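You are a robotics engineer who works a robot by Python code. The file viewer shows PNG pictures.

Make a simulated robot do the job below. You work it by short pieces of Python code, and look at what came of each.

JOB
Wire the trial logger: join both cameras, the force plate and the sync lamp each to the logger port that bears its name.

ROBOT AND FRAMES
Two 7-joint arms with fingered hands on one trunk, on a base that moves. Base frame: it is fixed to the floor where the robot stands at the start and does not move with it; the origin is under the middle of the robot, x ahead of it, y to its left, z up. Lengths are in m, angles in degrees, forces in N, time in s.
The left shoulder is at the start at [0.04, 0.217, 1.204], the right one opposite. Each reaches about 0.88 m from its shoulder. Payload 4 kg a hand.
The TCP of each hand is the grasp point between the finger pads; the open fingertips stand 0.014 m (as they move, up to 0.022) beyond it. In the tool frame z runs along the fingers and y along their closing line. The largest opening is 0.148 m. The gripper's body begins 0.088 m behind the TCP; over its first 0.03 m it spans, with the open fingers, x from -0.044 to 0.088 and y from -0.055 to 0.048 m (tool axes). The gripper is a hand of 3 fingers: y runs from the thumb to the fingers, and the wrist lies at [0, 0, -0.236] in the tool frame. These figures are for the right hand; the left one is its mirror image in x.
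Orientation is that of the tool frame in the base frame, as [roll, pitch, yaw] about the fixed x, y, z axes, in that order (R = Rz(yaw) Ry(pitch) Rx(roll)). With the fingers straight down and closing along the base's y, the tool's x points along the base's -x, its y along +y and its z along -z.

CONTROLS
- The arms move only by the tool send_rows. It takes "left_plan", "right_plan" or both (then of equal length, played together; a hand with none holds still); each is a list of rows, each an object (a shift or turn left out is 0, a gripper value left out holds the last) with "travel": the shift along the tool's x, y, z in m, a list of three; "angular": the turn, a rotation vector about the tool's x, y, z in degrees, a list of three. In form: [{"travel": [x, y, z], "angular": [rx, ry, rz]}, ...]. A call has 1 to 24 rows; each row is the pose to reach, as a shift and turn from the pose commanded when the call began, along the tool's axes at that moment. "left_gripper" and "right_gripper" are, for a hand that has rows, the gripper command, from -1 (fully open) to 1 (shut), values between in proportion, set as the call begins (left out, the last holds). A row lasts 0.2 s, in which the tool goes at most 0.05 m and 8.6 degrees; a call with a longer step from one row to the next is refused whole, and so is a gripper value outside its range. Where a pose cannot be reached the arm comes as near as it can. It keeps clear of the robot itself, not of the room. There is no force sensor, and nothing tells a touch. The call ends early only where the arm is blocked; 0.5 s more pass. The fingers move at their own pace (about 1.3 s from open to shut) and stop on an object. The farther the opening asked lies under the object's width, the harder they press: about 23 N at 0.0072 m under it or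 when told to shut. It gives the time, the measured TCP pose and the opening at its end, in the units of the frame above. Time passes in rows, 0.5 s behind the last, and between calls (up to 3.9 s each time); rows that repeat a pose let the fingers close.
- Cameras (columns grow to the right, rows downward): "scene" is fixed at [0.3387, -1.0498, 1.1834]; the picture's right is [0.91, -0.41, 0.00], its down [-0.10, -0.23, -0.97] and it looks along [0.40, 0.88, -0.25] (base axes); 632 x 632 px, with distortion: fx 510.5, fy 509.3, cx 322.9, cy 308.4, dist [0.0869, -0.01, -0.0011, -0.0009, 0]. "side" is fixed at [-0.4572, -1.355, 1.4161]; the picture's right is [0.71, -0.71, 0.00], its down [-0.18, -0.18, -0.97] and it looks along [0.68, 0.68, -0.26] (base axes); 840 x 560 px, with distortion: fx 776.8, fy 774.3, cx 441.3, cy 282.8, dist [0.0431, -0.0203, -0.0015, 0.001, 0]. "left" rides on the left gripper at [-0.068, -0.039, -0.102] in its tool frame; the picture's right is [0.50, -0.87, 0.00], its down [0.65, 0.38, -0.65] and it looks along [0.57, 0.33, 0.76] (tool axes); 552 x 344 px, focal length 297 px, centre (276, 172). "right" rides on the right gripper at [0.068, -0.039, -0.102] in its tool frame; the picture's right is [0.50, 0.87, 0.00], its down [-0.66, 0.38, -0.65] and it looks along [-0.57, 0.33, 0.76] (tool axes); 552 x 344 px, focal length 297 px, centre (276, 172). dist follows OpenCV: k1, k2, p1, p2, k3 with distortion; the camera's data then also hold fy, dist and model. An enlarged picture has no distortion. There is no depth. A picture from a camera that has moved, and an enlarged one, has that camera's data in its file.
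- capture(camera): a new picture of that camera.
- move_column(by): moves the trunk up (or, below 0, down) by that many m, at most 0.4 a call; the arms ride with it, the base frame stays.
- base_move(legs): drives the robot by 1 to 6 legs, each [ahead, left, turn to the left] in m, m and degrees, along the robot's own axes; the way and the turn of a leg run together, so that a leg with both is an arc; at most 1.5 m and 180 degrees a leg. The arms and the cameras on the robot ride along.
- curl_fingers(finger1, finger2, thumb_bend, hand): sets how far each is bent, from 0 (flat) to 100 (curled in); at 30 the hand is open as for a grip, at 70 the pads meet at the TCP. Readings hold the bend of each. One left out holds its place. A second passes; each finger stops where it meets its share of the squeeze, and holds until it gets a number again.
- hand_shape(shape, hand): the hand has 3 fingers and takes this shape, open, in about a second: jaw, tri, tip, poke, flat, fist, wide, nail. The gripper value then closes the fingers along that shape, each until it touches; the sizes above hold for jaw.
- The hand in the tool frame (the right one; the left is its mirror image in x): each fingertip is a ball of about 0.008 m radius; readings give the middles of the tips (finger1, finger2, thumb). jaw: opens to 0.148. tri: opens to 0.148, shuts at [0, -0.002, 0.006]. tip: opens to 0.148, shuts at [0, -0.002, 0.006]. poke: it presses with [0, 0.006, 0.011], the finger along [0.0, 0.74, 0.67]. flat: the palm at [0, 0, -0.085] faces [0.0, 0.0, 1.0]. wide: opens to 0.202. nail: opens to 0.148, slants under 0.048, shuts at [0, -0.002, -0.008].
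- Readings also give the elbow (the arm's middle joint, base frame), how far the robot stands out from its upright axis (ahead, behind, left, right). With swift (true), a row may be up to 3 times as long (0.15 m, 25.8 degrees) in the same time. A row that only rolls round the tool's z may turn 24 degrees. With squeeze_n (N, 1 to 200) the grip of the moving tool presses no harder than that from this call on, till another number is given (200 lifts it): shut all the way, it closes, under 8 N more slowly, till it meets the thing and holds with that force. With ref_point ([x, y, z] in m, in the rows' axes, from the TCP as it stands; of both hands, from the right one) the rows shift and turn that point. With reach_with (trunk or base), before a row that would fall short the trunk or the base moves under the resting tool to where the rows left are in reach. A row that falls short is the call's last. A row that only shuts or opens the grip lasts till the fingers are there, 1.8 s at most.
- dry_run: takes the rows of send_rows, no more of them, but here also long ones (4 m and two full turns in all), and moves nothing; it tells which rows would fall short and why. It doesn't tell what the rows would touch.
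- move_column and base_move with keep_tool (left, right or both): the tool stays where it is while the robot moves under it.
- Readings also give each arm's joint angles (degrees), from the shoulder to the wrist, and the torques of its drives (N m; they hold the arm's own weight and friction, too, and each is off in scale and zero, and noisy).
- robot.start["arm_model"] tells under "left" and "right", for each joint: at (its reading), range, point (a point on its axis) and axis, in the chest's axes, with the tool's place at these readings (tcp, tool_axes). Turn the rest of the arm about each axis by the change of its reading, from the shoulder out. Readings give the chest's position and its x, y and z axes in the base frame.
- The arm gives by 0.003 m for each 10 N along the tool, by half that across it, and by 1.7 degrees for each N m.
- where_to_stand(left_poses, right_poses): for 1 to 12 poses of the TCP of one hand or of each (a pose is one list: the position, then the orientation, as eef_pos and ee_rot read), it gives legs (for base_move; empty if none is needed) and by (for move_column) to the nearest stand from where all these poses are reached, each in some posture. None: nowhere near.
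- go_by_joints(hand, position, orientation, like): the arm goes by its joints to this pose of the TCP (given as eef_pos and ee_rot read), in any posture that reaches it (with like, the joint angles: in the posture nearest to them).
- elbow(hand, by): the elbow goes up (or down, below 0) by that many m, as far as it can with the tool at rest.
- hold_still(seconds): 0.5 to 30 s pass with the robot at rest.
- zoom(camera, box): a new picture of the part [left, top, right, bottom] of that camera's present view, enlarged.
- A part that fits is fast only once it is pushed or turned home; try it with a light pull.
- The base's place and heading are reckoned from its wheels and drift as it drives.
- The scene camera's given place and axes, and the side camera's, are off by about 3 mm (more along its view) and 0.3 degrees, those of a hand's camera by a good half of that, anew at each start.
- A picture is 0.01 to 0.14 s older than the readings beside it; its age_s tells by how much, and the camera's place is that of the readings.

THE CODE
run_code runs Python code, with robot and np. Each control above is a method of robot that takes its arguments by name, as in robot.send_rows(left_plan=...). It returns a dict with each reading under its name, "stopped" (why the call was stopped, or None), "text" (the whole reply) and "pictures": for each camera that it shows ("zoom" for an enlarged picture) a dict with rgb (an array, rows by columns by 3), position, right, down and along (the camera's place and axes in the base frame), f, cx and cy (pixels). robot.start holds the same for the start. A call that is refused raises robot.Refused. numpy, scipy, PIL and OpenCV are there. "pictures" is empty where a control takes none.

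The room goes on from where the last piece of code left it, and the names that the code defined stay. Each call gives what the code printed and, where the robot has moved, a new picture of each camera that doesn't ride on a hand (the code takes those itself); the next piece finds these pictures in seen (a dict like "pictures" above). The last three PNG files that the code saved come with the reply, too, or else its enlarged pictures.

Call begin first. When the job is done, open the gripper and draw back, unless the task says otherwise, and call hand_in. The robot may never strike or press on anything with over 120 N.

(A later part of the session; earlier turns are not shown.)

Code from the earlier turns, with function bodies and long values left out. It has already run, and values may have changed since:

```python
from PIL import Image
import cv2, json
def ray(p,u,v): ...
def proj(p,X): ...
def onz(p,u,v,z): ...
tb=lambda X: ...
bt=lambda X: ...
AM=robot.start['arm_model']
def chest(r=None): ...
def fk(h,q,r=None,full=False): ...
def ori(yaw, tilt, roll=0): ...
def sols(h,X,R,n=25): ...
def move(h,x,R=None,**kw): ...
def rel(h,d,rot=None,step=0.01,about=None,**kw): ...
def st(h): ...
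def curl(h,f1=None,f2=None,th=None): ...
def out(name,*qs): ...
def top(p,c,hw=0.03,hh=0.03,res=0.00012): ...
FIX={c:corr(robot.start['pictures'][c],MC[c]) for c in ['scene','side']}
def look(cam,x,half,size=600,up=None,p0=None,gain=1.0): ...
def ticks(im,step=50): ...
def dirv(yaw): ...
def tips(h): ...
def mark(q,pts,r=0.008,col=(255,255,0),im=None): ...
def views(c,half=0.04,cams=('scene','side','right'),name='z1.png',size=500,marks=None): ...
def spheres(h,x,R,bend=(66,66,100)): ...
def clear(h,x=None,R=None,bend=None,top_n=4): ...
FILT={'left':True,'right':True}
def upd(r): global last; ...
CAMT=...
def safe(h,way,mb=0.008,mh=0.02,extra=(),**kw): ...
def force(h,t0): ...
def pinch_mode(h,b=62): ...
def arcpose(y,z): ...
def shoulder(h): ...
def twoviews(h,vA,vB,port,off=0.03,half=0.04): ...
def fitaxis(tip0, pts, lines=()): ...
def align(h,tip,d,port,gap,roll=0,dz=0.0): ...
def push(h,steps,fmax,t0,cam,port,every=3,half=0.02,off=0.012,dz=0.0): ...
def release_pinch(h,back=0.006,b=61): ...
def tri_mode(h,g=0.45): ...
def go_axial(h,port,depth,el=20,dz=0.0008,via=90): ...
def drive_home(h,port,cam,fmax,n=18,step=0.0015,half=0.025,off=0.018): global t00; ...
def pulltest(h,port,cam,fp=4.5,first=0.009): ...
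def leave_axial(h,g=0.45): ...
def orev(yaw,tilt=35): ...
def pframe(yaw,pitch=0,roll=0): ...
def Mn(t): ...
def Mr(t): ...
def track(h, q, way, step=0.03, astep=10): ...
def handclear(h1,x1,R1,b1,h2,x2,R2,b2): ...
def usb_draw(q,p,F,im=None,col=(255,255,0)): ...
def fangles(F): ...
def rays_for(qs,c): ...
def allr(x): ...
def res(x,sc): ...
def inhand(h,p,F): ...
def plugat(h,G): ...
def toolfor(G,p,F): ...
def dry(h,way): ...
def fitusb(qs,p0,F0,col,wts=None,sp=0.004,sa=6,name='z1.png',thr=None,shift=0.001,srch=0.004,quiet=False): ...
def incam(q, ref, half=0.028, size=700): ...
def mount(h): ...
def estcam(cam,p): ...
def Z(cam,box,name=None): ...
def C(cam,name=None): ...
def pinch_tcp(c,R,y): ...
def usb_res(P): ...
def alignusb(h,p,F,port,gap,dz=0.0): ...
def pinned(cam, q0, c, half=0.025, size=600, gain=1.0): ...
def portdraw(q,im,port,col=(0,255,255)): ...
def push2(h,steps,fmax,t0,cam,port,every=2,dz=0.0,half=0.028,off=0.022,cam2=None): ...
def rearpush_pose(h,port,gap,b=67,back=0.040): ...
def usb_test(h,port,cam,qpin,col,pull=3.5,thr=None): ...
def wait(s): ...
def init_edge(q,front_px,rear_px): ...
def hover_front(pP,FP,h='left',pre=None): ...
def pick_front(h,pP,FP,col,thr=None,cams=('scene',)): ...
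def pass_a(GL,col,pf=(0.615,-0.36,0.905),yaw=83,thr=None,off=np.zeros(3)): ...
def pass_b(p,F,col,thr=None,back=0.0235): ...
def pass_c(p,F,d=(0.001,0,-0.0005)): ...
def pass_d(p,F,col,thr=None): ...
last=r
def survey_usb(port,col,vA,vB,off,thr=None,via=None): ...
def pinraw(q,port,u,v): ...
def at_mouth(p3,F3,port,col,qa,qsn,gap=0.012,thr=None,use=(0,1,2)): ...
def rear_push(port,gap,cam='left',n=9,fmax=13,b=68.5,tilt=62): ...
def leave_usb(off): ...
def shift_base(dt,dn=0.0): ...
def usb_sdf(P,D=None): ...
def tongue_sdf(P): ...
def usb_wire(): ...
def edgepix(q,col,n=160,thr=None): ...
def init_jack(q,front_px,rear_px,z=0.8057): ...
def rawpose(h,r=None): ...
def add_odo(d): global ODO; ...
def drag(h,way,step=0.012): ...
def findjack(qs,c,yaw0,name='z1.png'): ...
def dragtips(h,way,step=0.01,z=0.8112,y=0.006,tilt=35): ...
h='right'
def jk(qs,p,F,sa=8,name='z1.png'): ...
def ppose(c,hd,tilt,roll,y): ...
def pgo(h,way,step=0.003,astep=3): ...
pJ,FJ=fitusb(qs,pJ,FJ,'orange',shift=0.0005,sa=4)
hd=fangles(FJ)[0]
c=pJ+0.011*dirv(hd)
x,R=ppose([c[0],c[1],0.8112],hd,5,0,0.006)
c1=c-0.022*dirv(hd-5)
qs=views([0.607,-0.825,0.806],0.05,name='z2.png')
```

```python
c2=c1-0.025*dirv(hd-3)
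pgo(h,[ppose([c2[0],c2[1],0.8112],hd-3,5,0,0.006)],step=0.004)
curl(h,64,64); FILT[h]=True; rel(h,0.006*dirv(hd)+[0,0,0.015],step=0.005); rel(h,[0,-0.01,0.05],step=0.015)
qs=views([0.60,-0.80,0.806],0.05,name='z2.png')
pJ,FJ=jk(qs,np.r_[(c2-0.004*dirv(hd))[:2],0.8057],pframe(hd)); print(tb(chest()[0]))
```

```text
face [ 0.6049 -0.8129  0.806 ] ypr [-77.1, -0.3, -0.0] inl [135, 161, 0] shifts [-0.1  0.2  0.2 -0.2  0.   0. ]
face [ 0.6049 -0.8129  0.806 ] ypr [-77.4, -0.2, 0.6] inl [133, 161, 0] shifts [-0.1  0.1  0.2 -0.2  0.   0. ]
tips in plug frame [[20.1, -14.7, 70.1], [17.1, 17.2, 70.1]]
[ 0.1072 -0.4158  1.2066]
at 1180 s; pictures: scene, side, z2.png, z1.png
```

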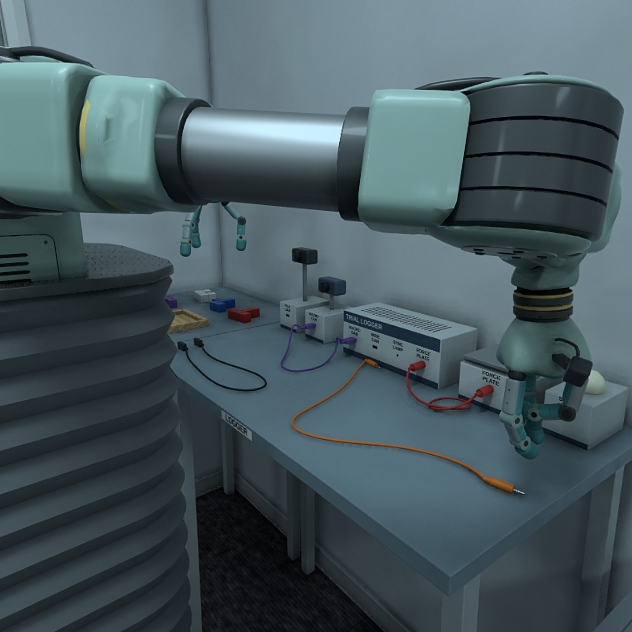

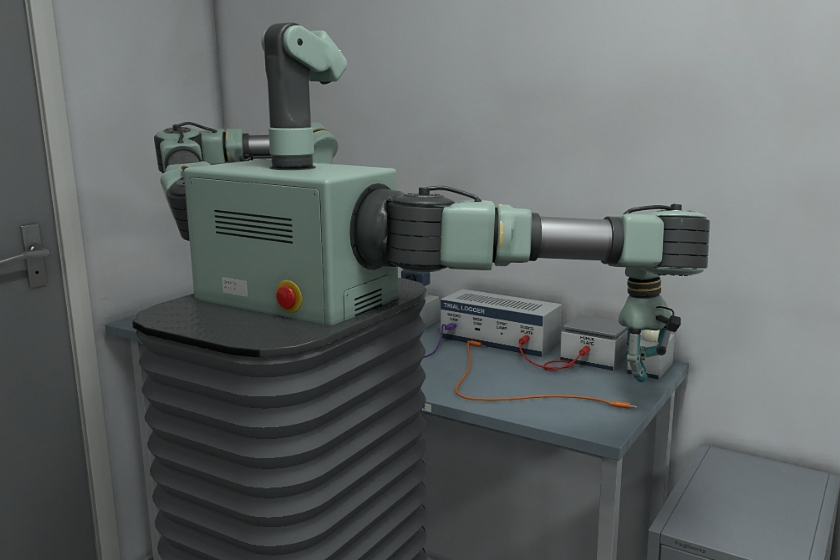

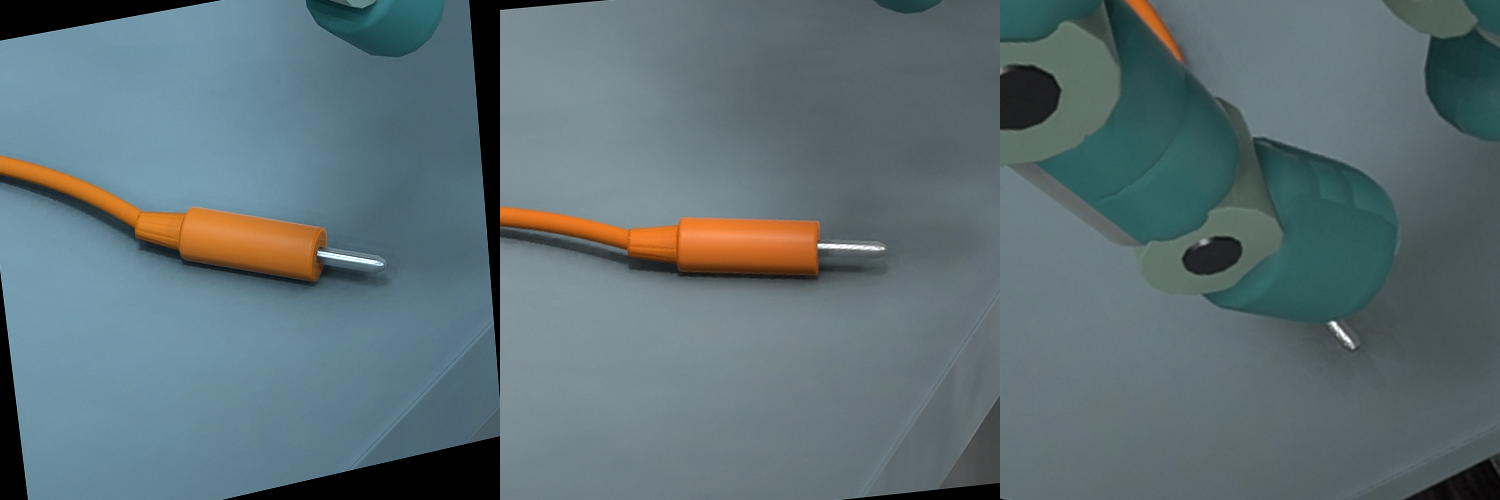

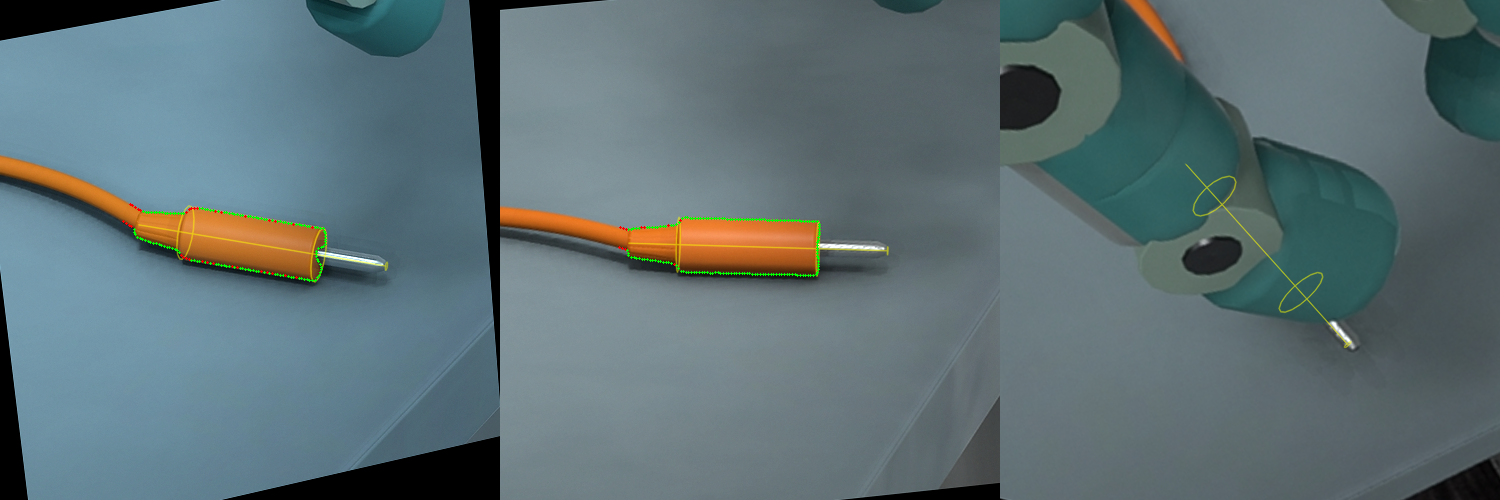

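```python
pN,FN=pJ.copy(),FJ.copy()
safe('right',[([0.62,-0.70,0.98],orev(-50,5))]); st('right')
qs=views([0.73,-0.40,0.806],0.06,cams=('scene','side'),name='z2.png',size=600)
a=C('scene'); im=top(a,[0.62,-0.55,0.802],0.33,0.2,0.0005); im=im['rgb'] if isinstance(im,dict) else im
out('z3.png',ticks(np.clip(im*1.4,0,255).astype(np.uint8),100))
```

```text
right tb [ 0.62   -0.7004  0.9804] yaw 130.1 tilt -5.0 roll 0.0 q [98, 48, -100, 101, 122, -104, -45] bend [64.0, 64.0, 99.0] tips [[0.0162, 0.0091, 0.0062], [-0.0157, 0.0092, 0.0058], [-0.0002, 0.0286, -0.0392]]
at 1183 s; pictures: scene, side, z2.png, z3.png
```

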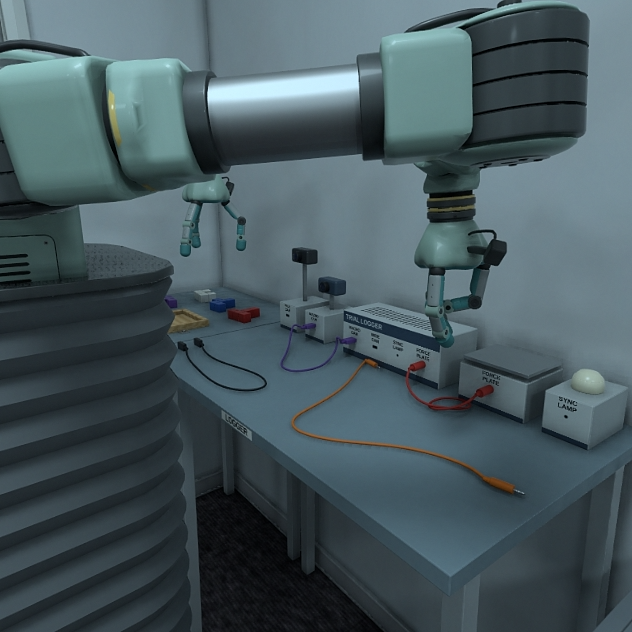

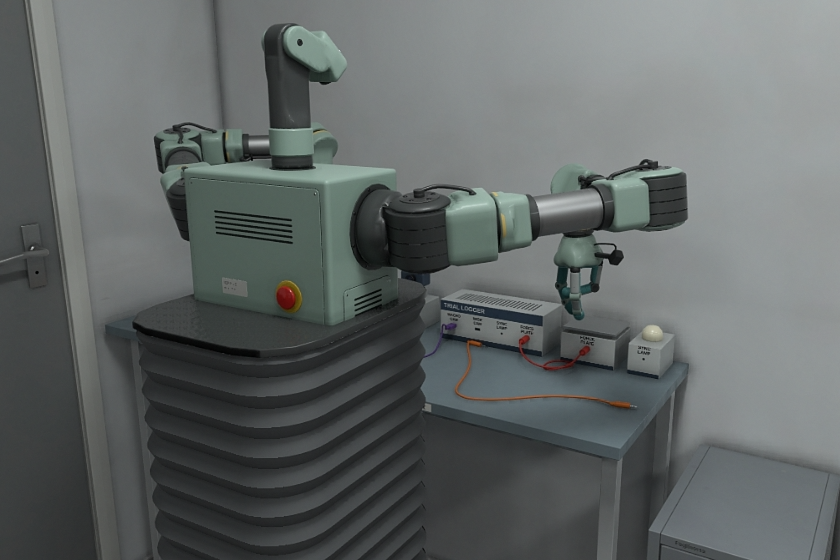

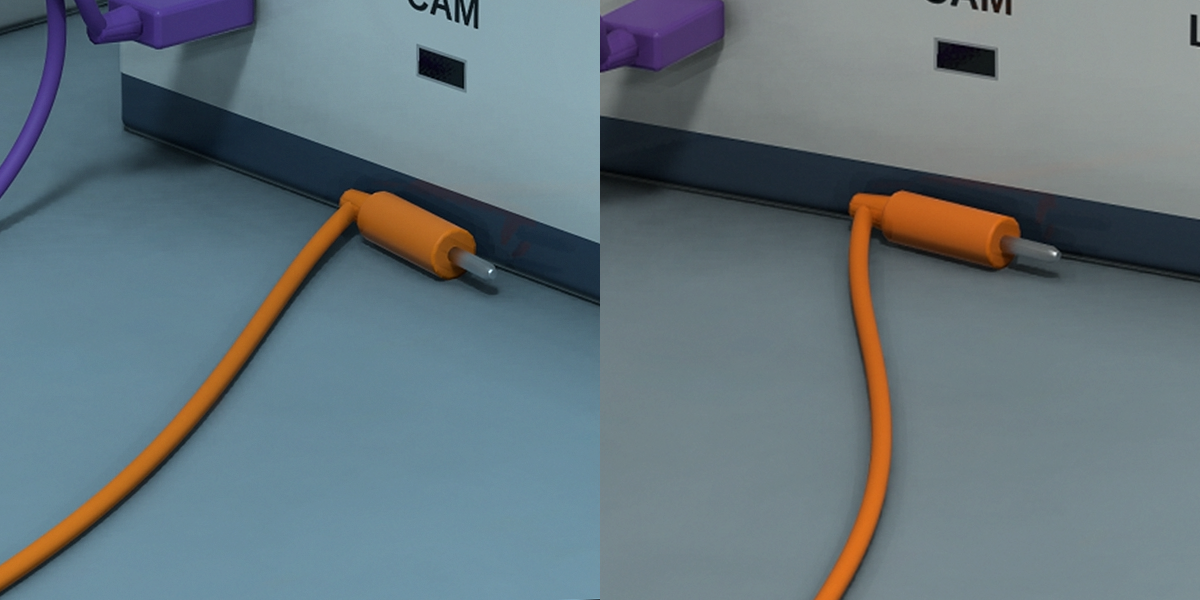

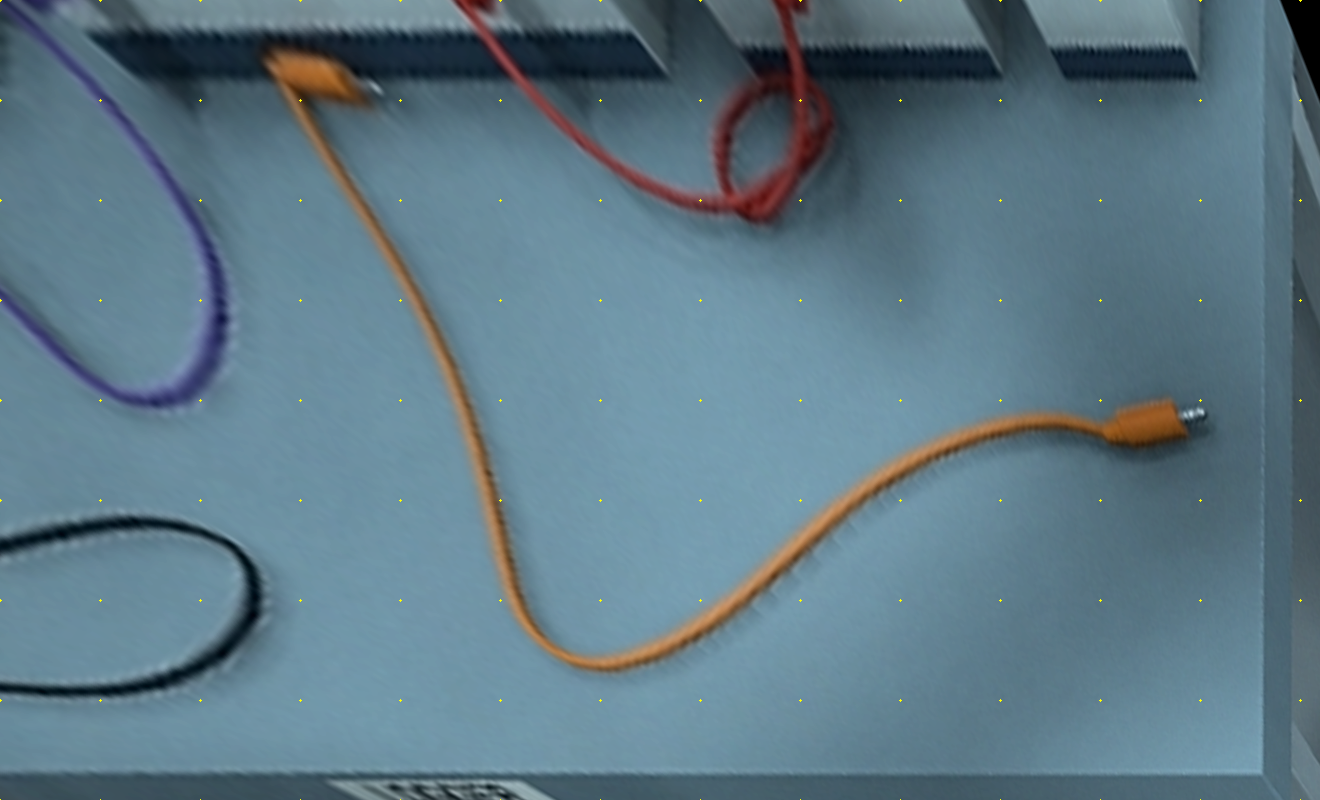

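```python
print('scene',tb(FIX['scene']['position']),'side',tb(FIX['side']['position']))
print(AM['left']['range'],AM['right']['range']); st('left'); st('right')
O=np.array([0,-0.25,0]); hd=-77.4
xl,Rl=ppose(pN-0.0215*dirv(hd)+[0,0,0.0055],hd,35,0,0.008)
S=sols('left',bt(xl-O),Rl)
for s in S:
    q=np.array(s[0] if isinstance(s,tuple) else s)
    way=[(xl-O+[0,0,0.06],Rl),(np.array([0.66,-0.79,0.88])-O,orev(-40,42)),(np.array([0.745,-0.785,0.847])-O,orev(0,50))]
    print(q.round(),track('left',q,way))
```

```text
scene [ 0.0677 -1.1079  1.1845] side [-0.7723 -1.2054  1.4162]
[[-66.0, 170.0], [-23.0, 147.0], [-147.0, 147.0], [2.0, 144.0], [-164.0, 164.0], [-164.0, 164.0], [-172.0, 172.0]] [[-66.0, 170.0], [-23.0, 147.0], [-147.0, 147.0], [2.0, 144.0], [-164.0, 164.0], [-164.0, 164.0], [-172.0, 172.0]]
left tb [ 0.5602 -0.1024  1.0403] yaw 149.9 tilt 0.0 roll -0.3 q [108, 57, -100, 108, -116, 111, -16] bend [40.0, 30.0, 40.0] tips [[-0.0547, 0.031, 0.0065], [0.071, 0.0411, 0.0056], [0.0002, -0.0628, 0.0059]]
right tb [ 0.62   -0.7004  0.9804] yaw 130.1 tilt -5.0 roll 0.0 q [98, 48, -100, 101, 122, -104, -45] bend [64.0, 64.0, 99.0] tips [[0.0162, 0.0091, 0.0062], [-0.0157, 0.0092, 0.0058], [-0.0002, 0.0286, -0.0392]]
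[  76.   10. -106.   85.   87.  -42. -166.] (array([ 67.2638,  -8.7824, -95.978 ,  63.8009,  43.5872, -84.7438,
       -65.7602]), np.float64(7.94106327457925), np.float64(1.0644369125484858), np.float64(17.84809033377175))
[  59.   10.  -79.   85. -134.   67.  -26.] (None, 0, 0, 0)
[  41.    2.  -49.   85. -161.   93.  -52.] (None, 0, 0, 0)
at 1183 s; pictures: none, as the robot has not moved
```

```python
ql=np.array(last['left_joint angles'],float); qr=np.array(last['right_joint angles'],float)
for off in (-0.28,-0.33,-0.38):
    O=np.array([0,off,0])
    way=[(np.array([0.60,-0.70,0.98])-O,ori(120,-10)),(xl-O+[0,0,0.06],Rl),(xl-O,Rl)]
    q,mg,el,js=track('left',ql,way); print(off,'pick',q.round(),round(mg),round(el,3),tb(fk('left',q,None,True)[2][3]).round(2))
    way=[(xl-O+[0,0,0.06],Rl),(np.array([0.66,-0.79,0.88])-O,orev(-40,42)),(np.array([0.745,-0.785,0.847])-O,orev(0,50))]
    r_=track('left',q,way)
    if r_[0] is not None: print('   port',r_[0].round(),round(r_[1]),tb(fk('left',r_[0],None,True)[2][3]).round(2))
    tp=pN+0.0138*dirv(hd)+[0,0,0.008]
    for a,tl in ((-77,40),(-110,40),(-140,45)):
        R=ori(a,-tl); x=pinch_tcp(tp,R,0.0)
        r_=track('right',qr,[(np.array([0.60,-0.95,1.0])-O,ori(200,-10)),(x+[0,0,0.05]-O,R),(x-O,R)])
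        print('   press',a,tl,None if r_[0] is None else (r_[0].round(),round(r_[1])),handclear('left',xl,Rl,(65,65,100),'right',x,R,(100,100,70)))
```

```text
-0.28 pick [  65.   16.  -89.   89. -126.   57.  -20.] 34 1.055 [ 0.47 -0.13  1.06]
   press -77 40 None (np.float64(0.0062), 'th2', 'th1')
   press -110 40 None (np.float64(0.0072), 'th2', 'th1')
   press -140 45 (array([  45.,   50.,  -75.,  116.,   46.,  -51., -131.]), 21) (np.float64(0.0111), 'th2', 'th1')
-0.33 pick [  65.   23.  -89.   93. -124.   57.  -23.] 34 1.059 [ 0.46 -0.08  1.06]
   press -77 40 None (np.float64(0.0062), 'th2', 'th1')
   press -110 40 None (np.float64(0.0072), 'th2', 'th1')
   press -140 45 (array([  47.,   43.,  -77.,  116.,   43.,  -58., -124.]), 21) (np.float64(0.0111), 'th2', 'th1')
-0.38 pick [  65.   30.  -88.   96. -120.   56.  -28.] 34 1.065 [ 0.44 -0.04  1.06]
   press -77 40 None (np.float64(0.0062), 'th2', 'th1')
   press -110 40 None (np.float64(0.0072), 'th2', 'th1')
   press -140 45 (array([  49.,   36.,  -80.,  114.,   41.,  -64., -117.]), 22) (np.float64(0.0111), 'th2', 'th1')
at 1183 s; pictures: none, as the robot has not moved
```

```python
R=ori(120,0)
print(tb(R@CAMT['right'][1][2]))
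# turn so that the camera looks toward the robot's right side
for yw in (180,210,240,270,300,330):
    R=ori(yw,0); r_=track('right',qr,[(np.array([0.52,-0.92,1.0]),R)]); print(yw,tb(R@CAMT['right'][1][2]).round(2),None if r_[0] is None else (r_[0].round(),round(r_[1])))
```

```text
[ 0.3275  0.5667 -0.756 ]
180 [-0.33  0.57 -0.76] (array([  94.,   79.,  -90.,   97.,  130., -116., -122.]), 34)
210 [-0.57  0.33 -0.76] (array([  90.,   78.,  -85.,   97.,  130., -117., -152.]), 20)
240 [-0.65  0.   -0.76] None
270 [-0.57 -0.33 -0.76] None
300 [-0.33 -0.57 -0.76] None
330 [-0.   -0.65 -0.76] (array([ 123.,   76., -125.,   97.,  130., -104.,   81.]), 22)
at 1183 s; pictures: none, as the robot has not moved
```

```python
safe('right',[([0.62,-0.90,1.0],ori(170,0)),([0.60,-0.96,1.0],ori(215,0))]); st('right')
p=C('right'); im=np.ascontiguousarray(p['rgb']).copy()
for n_,t_ in [(0.40,-0.70),(0.40,-1.05),(-0.18,-1.05),(-0.18,-0.70)]:
    u,v=proj(p,bt([n_,t_,0.0]))[0]; cv2.circle(im,(int(u),int(v)),3,(255,255,0),-1)
Image.fromarray(np.clip(im*1.5,0,255).astype(np.uint8)).resize((1104,688),Image.LANCZOS).save('z1.png')
```

```text
right tb [ 0.5998 -0.9603  0.9999] yaw -145.0 tilt 0.0 roll 0.1 q [85, 67, -76, 73, 127, -122, -167] bend [64.0, 64.0, 99.0] tips [[0.0162, 0.0091, 0.0062], [-0.0165, 0.0101, 0.0059], [-0.0002, 0.0286, -0.0392]]
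at 1187 s; pictures: scene, side, z1.png
```

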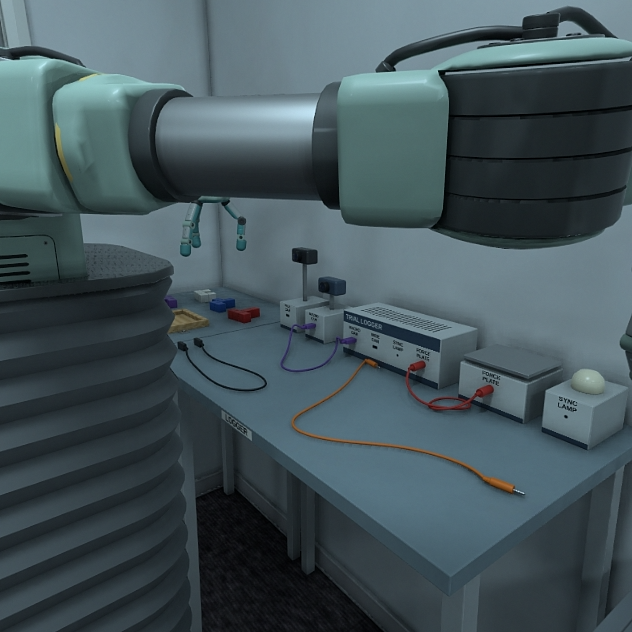

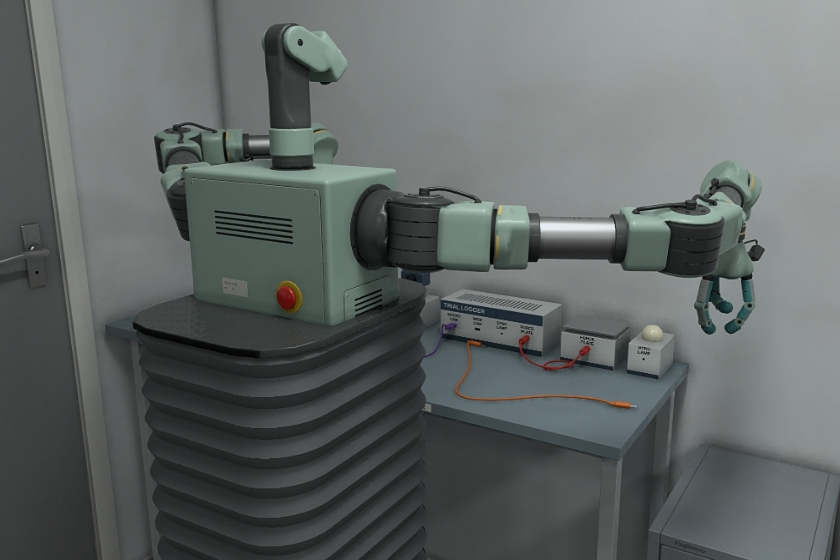

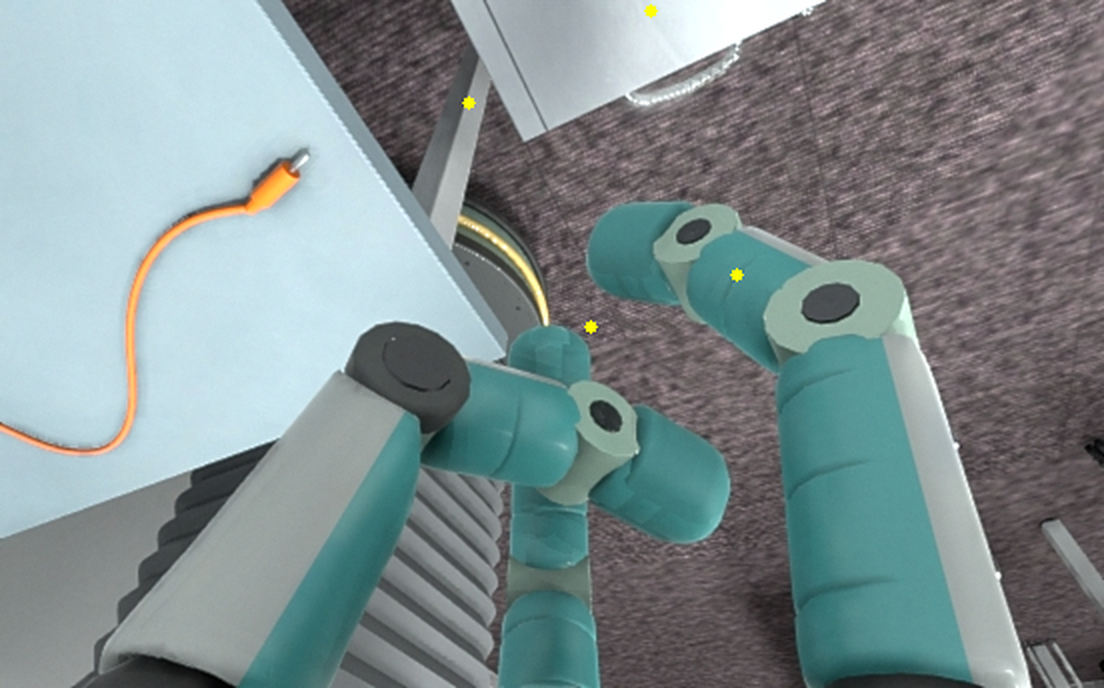

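```python
safe('right',[([0.60,-0.66,1.02],ori(190,0))])
shift_base(-0.33); OFF=np.array([0,-0.33,0])
curl('right',35,35); curl('right',th=40); wait(0.5)
upd(robot.hand_shape(shape='poke',hand='right')); wait(1.0); st('right')
pinch_mode('left',63); st('left')
p=C('right'); Image.fromarray(np.clip(p['rgb']*1.2,0,255).astype(np.uint8)).resize((1104,688),Image.LANCZOS).save('z1.png')
```

```text
left moved [-0.0022 -0.3303  0.0019]
right moved [-0.0019 -0.3315  0.0013]
chest [ 0.1046 -0.747   1.201 ] 14.583753775884201
right tb [ 0.5969 -0.9921  1.0208] yaw -169.8 tilt 0.4 roll 0.1 q [100, 46, -93, 102, 134, -113, -97] bend [78.0, 78.0, 90.0] tips [[0.017, 0.0086, -0.0317], [-0.0173, 0.0101, -0.0321], [-0.0003, 0.0, 0.0061]]
left tb [ 0.5579 -0.433   1.0406] yaw 149.9 tilt -0.0 roll -0.2 q [108, 57, -100, 108, -116, 112, -16] bend [63.0, 63.0, 99.0] tips [[-0.0182, 0.0109, 0.0056], [0.0188, 0.0099, 0.0064], [0.0004, 0.0271, -0.039]]
at 1207 s; pictures: scene, side, z1.png
```

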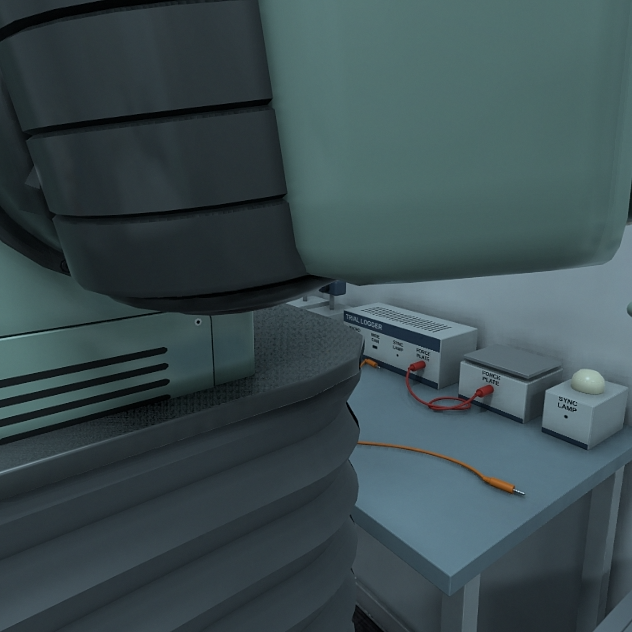

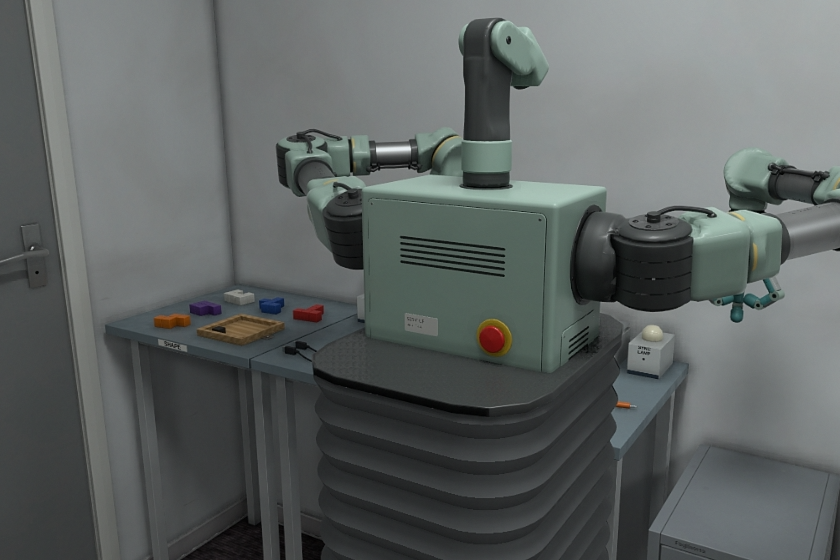

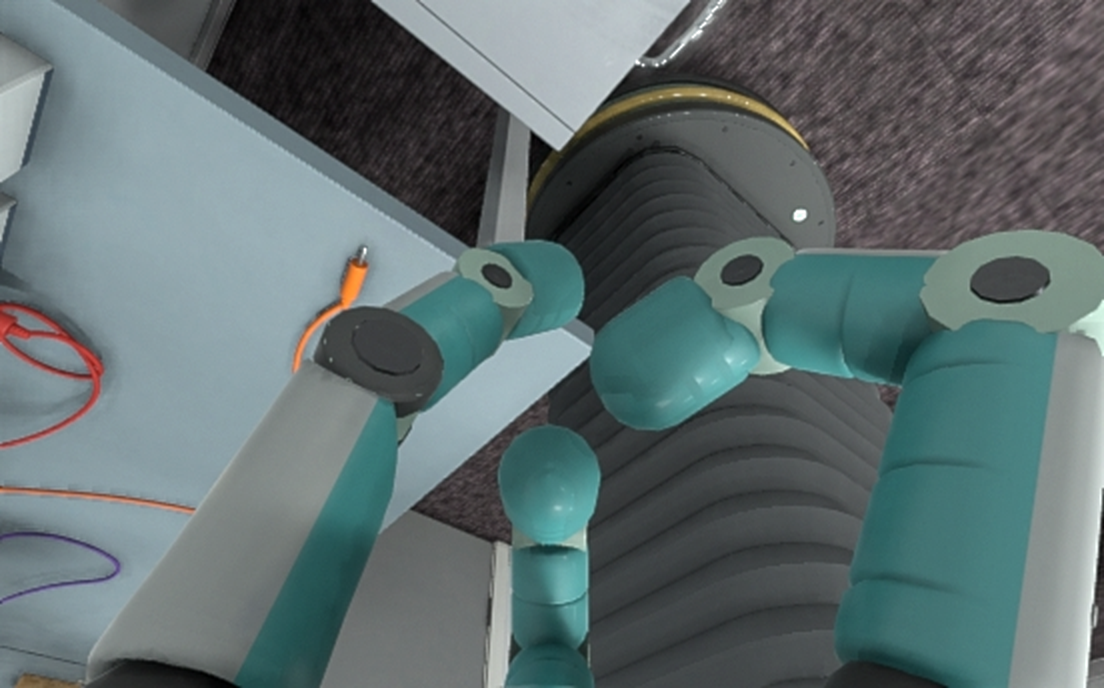

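```python
_spheres=spheres
def spheres(h,x,R,bend=(66,66,100)):
    if not (bend[0]>76 and bend[1]>76 and 85<bend[2]<95): return _spheres(h,x,R,bend)
    sx=1 if h=='right' else -1; S=[]
    for nm,d in zip(['f1','f2','th'],[np.array([0.866*sx,0.5,0]),np.array([-0.866*sx,0.5,0]),np.array([0,-1.,0])]):
        pts=[(0,0.006),(0.015,-0.006),(0.035,-0.033),(0.036,-0.085)] if nm=='th' else [(0.02,-0.032),(0.038,-0.028),(0.064,-0.042),(0.036,-0.085)]; rad=[0.009,0.0095,0.012,0.012]
        for i in range(3):
            for s in np.linspace(0,1,4)[:-1]:
                r_,z_=np.array(pts[i])*(1-s)+np.array(pts[i+1])*s
                S.append((nm+str(i),np.array(x)+tb(R@(d*r_+[0,0,z_])),rad[i]*(1-s)+rad[i+1]*s))
    return S+[s for s in _spheres(h,x,R,(66,66,66)) if s[0][:2] not in('f1','f2','th')]
POKE=(78,78,90)
q=look('scene',pN-0.012*dirv(hd),0.04,500,gain=1.4); pN,FN=fitusb([q],pN,FN,'orange',shift=0.0002,sp=0.001,sa=3); hd=fangles(FN)[0]
xl,Rl=ppose(pN*[1,1,0]-0.0215*dirv(hd)+[0,0,0.8112],hd,35,0,0.008)
tp=pN*[1,1,0]+0.0138*dirv(hd)+[0,0,0.8125]
for a,tl in ((-120,35),(-140,35),(-140,42),(-160,35),(-160,42)):
    R=ori(a,-tl); x=pinch_tcp(tp,R,0.0)
    r_=track('right',np.array(last['right_joint angles'],float),[(x+[0,0,0.05],R),(x,R)])
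    print(a,tl,None if r_[0] is None else (r_[0].round(),round(r_[1])),handclear('left',xl,Rl,(65,65,100),'right',x,R,POKE),clear('right',x,R,POKE,3))
dry('left',[([0.60,-0.68,0.98],ori(120,-15)),(xl+[0,0,0.06],Rl),(xl,Rl),(xl+[0,0,0.06],Rl),([0.66,-0.79,0.88],orev(-40,42)),([0.745,-0.785,0.847],orev(0,50))])
```

```text
face [ 0.6051 -0.8129  0.8061] ypr [-76.8, -0.5, 0.6] inl [181] shifts [-0.  0.]
-120 35 (array([  52.,   41.,  -72.,  106.,   77.,  -64., -161.]), 11) (np.float64(0.0066), 'th2', 'th2') [(('th0', 'table'), np.float64(3.3)), (('f21', 'table'), np.float64(19.8)), (('th1', 'table'), np.float64(21.2))]
-140 35 (array([  55.,   40.,  -81.,  113.,   59.,  -69., -122.]), 25) (np.float64(0.0085), 'th2', 'th2') [(('th0', 'table'), np.float64(3.3)), (('f21', 'table'), np.float64(19.8)), (('th1', 'table'), np.float64(21.2))]
-140 42 (array([  51.,   42.,  -79.,  115.,   48.,  -61., -122.]), 22) (np.float64(0.0109), 'th2', 'th2') [(('th0', 'table'), np.float64(3.3)), (('f22', 'table'), np.float64(14.6)), (('f21', 'table'), np.float64(14.8))]
-160 35 (array([ 61.,  35., -91., 116.,  52., -84., -85.]), 22) (np.float64(0.0061), 'f21', 'f21') [(('th0', 'table'), np.float64(3.3)), (('f21', 'table'), np.float64(19.8)), (('th1', 'table'), np.float64(21.2))]
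-160 42 (array([ 58.,  36., -92., 119.,  40., -82., -82.]), 19) (np.float64(0.0067), 'f21', 'f21') [(('th0', 'table'), np.float64(3.3)), (('f22', 'table'), np.float64(14.6)), (('f21', 'table'), np.float64(14.8))]
left 13 left hand would fall short: row 11, 12, 13 (row 11: joint 5 at its end (1 is at the shoulder); short by 0.007 m and 3.0 degrees; another posture of the arm reaches the last pose; with reach_with the robot looks for a place from which the rows are in reach)
left fingertips at the last pose, as now bent (base frame): [[0.907, -0.56, 0.834], [0.917, -0.595, 0.835], [0.868, -0.588, 0.85]]
at 1207 s; pictures: scene, side, z1.png
```

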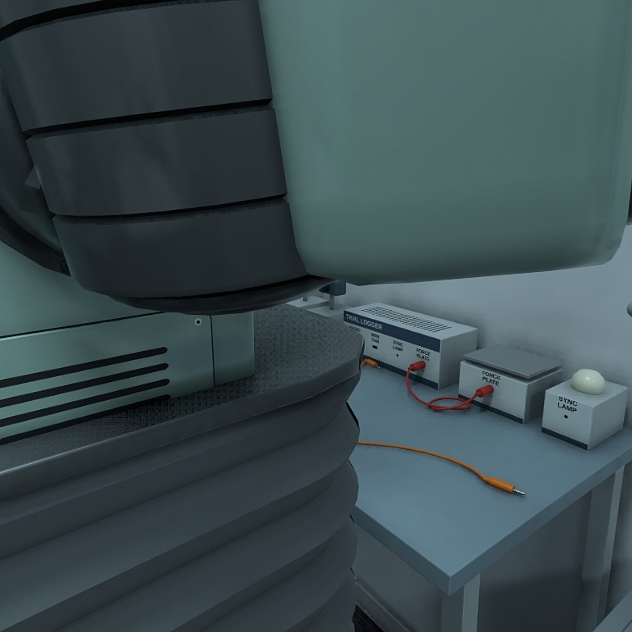

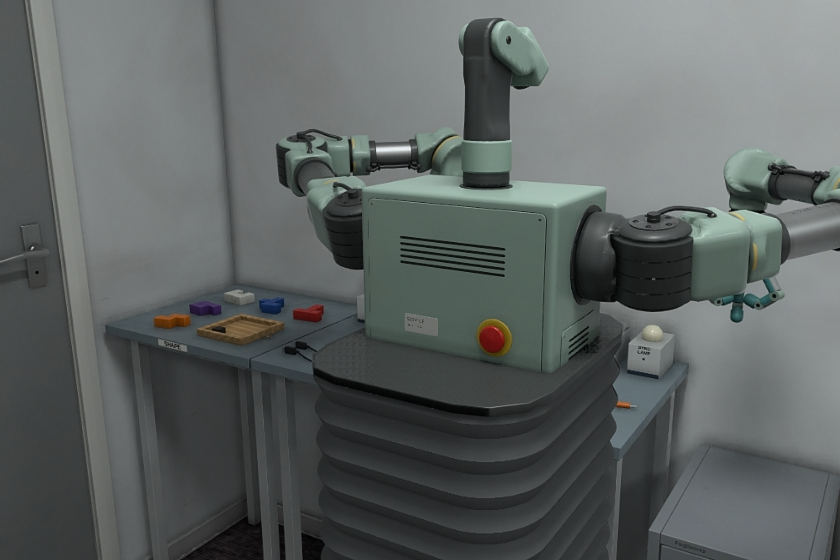

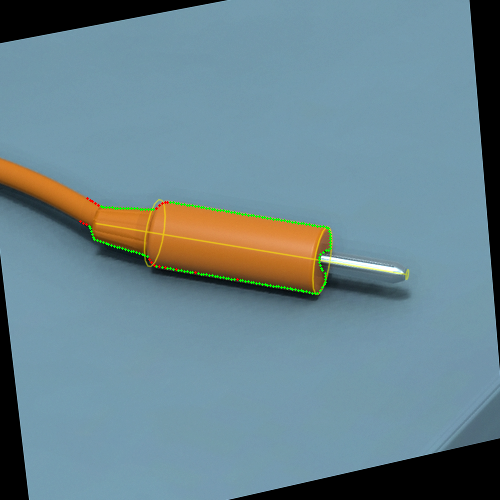

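```python
safe('left',[([0.60,-0.68,0.98],ori(120,-15)),(xl+[0,0,0.08],Rl)]); print('elbow',tb(np.array(last['left_elbow'])))
if tb(np.array(last['left_elbow']))[2]<1.13: upd(robot.elbow(hand='left',by=float(1.15-tb(np.array(last['left_elbow']))[2]))); print('elbow',tb(np.array(last['left_elbow'])))
safe('left',[(xl+[0,0,0.025],Rl)],step=0.015); st('left')
Rp=ori(-140,-42); xp=pinch_tcp(tp,Rp,0.0)
safe('right',[(xp+[0,-0.06,0.10],Rp),(xp+[0,-0.02,0.03],Rp)],mh=0.012); st('right')
qs=views(pN-0.008*dirv(hd),0.04,cams=('scene','left','right'),name='z2.png')
for q in qs: fitusb([q],pN,FN,'orange',shift=0.003,sp=0.00001,sa=0.01)
pN2,FN2=fitusb(qs,pN,FN,'orange',shift=0.002,sp=0.0001,sa=1)
```

```text
pose error mm 4.4 deg 0.4
elbow [ 0.4677 -0.3975  1.104 ]
elbow [ 0.4738 -0.3961  1.1481]
left tb [ 0.6008 -0.7952  0.8455] yaw 103.3 tilt -35.0 roll -0.0 q [76, 24, -100, 97, -118, 49, -14] bend [63.0, 63.0, 99.0] tips [[-0.0182, 0.0109, 0.0056], [0.0188, 0.0099, 0.0064], [0.0004, 0.0271, -0.039]]
right tb [ 0.6057 -0.848   0.8474] yaw -139.9 tilt -41.9 roll 0.1 q [53, 45, -77, 120, 53, -66, -122] bend [78.0, 78.0, 90.0] tips [[0.017, 0.0086, -0.0317], [-0.0173, 0.0101, -0.0321], [-0.0003, 0.0, 0.0061]]
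face [ 0.6051 -0.8129  0.8061] ypr [-76.8, -0.5, 0.6] inl [156] shifts [0.  0.2]
face [ 0.6051 -0.8129  0.8061] ypr [-76.8, -0.5, 0.6] inl [153] shifts [2.9 0.6]
face [ 0.6051 -0.8129  0.8061] ypr [-76.8, -0.5, 0.6] inl [0] shifts [0. 0.]
face [ 0.6051 -0.8129  0.8062] ypr [-76.6, -0.1, 0.6] inl [160, 156, 0] shifts [0.  0.2 2.9 0.6 0.  0. ]
at 1219 s; pictures: scene, side, z2.png, z1.png
```

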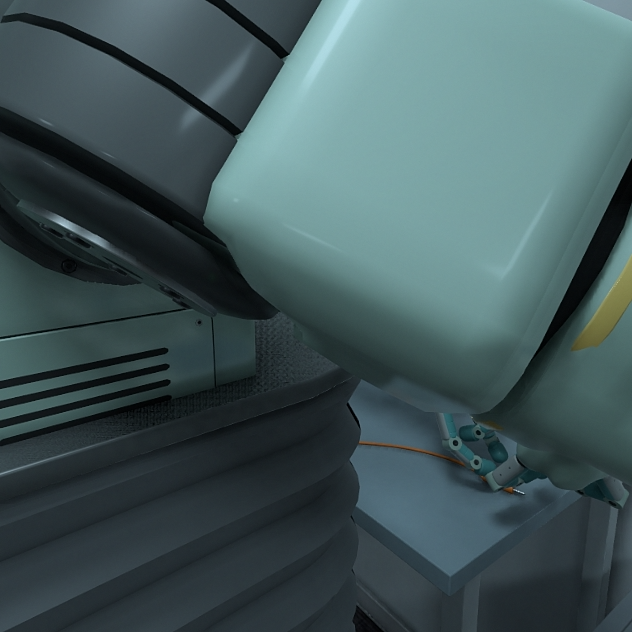

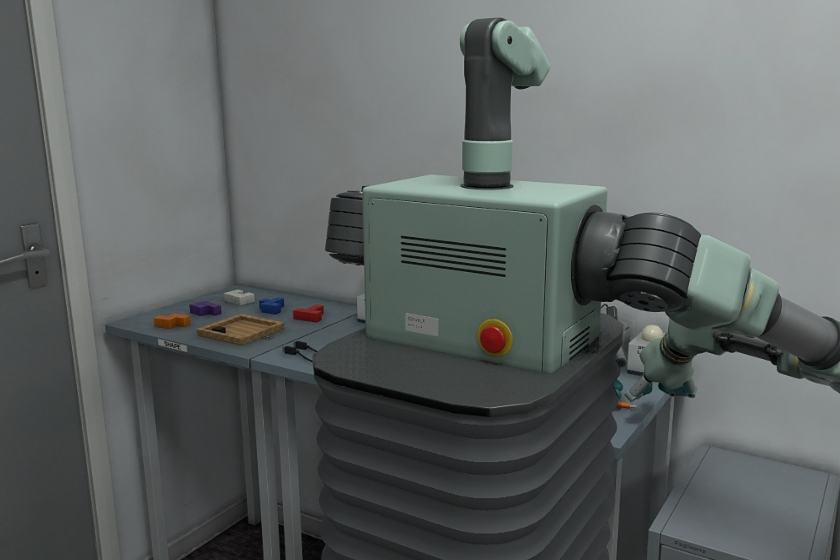

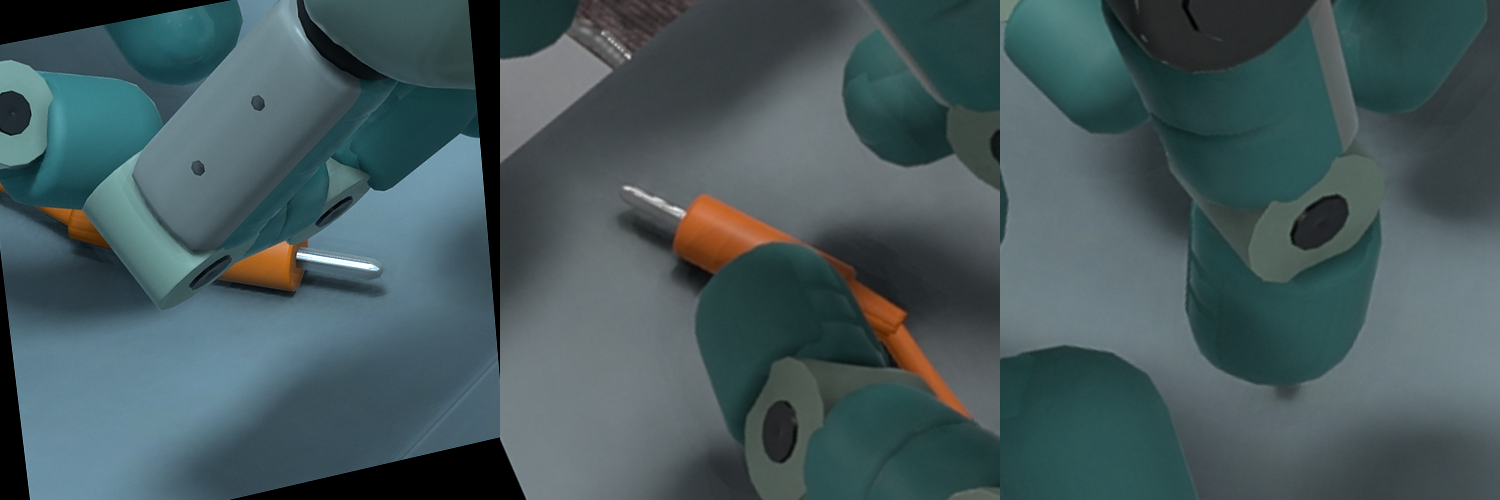

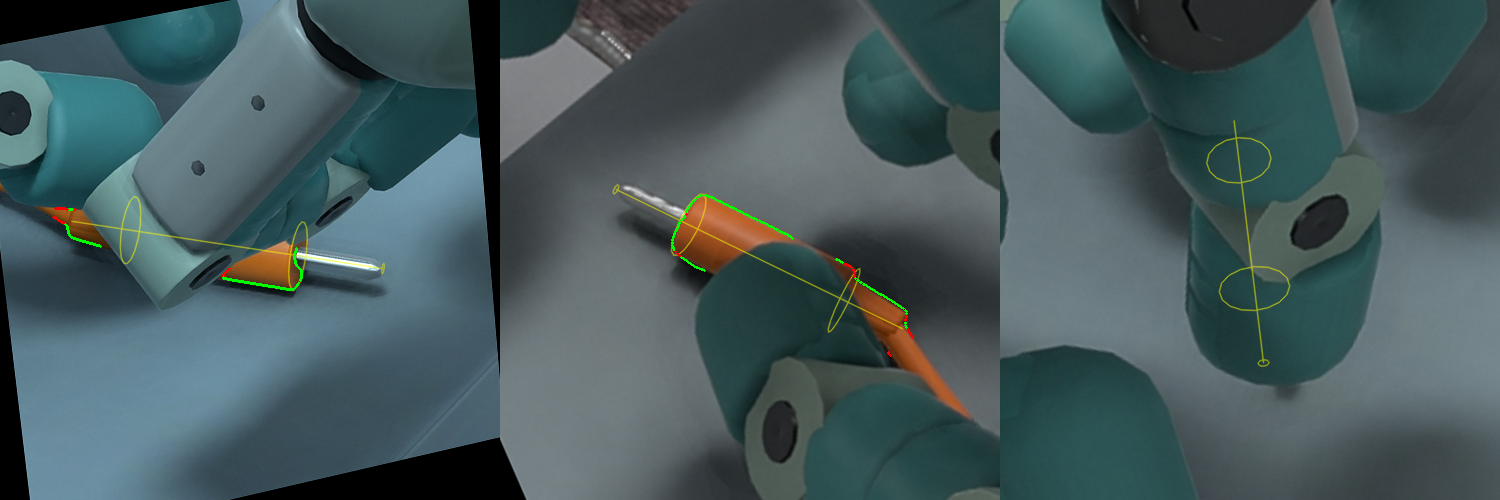

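```python
print('left sees tip',tb(onz(qs[1],121,189,0.806)),'true',pN+0.0138*dirv(hd))
move('right',xp+[0.03,-0.01,0.03],Rp)
qs=views(pN-0.004*dirv(hd),0.04,cams=('scene','left','right'),name='z2.png')
p_,F_=fitusb(qs,pN,FN,'orange',shift=0.003,sp=0.0001,sa=1)
out('z2.png',*[ticks(mark(q,[pN+0.0138*dirv(hd),pN],0.0004)) for q in qs])
```

```text
left sees tip [ 0.6091 -0.8287  0.806 ] true [ 0.6082 -0.8263  0.8061]
face [ 0.6051 -0.8129  0.8061] ypr [-77.1, -0.4, 0.6] inl [216, 168, 164] shifts [ 0.1  0.   2.9  1.  -0.4 -2.8]
at 1220 s; pictures: scene, side, z1.png, z2.png
```

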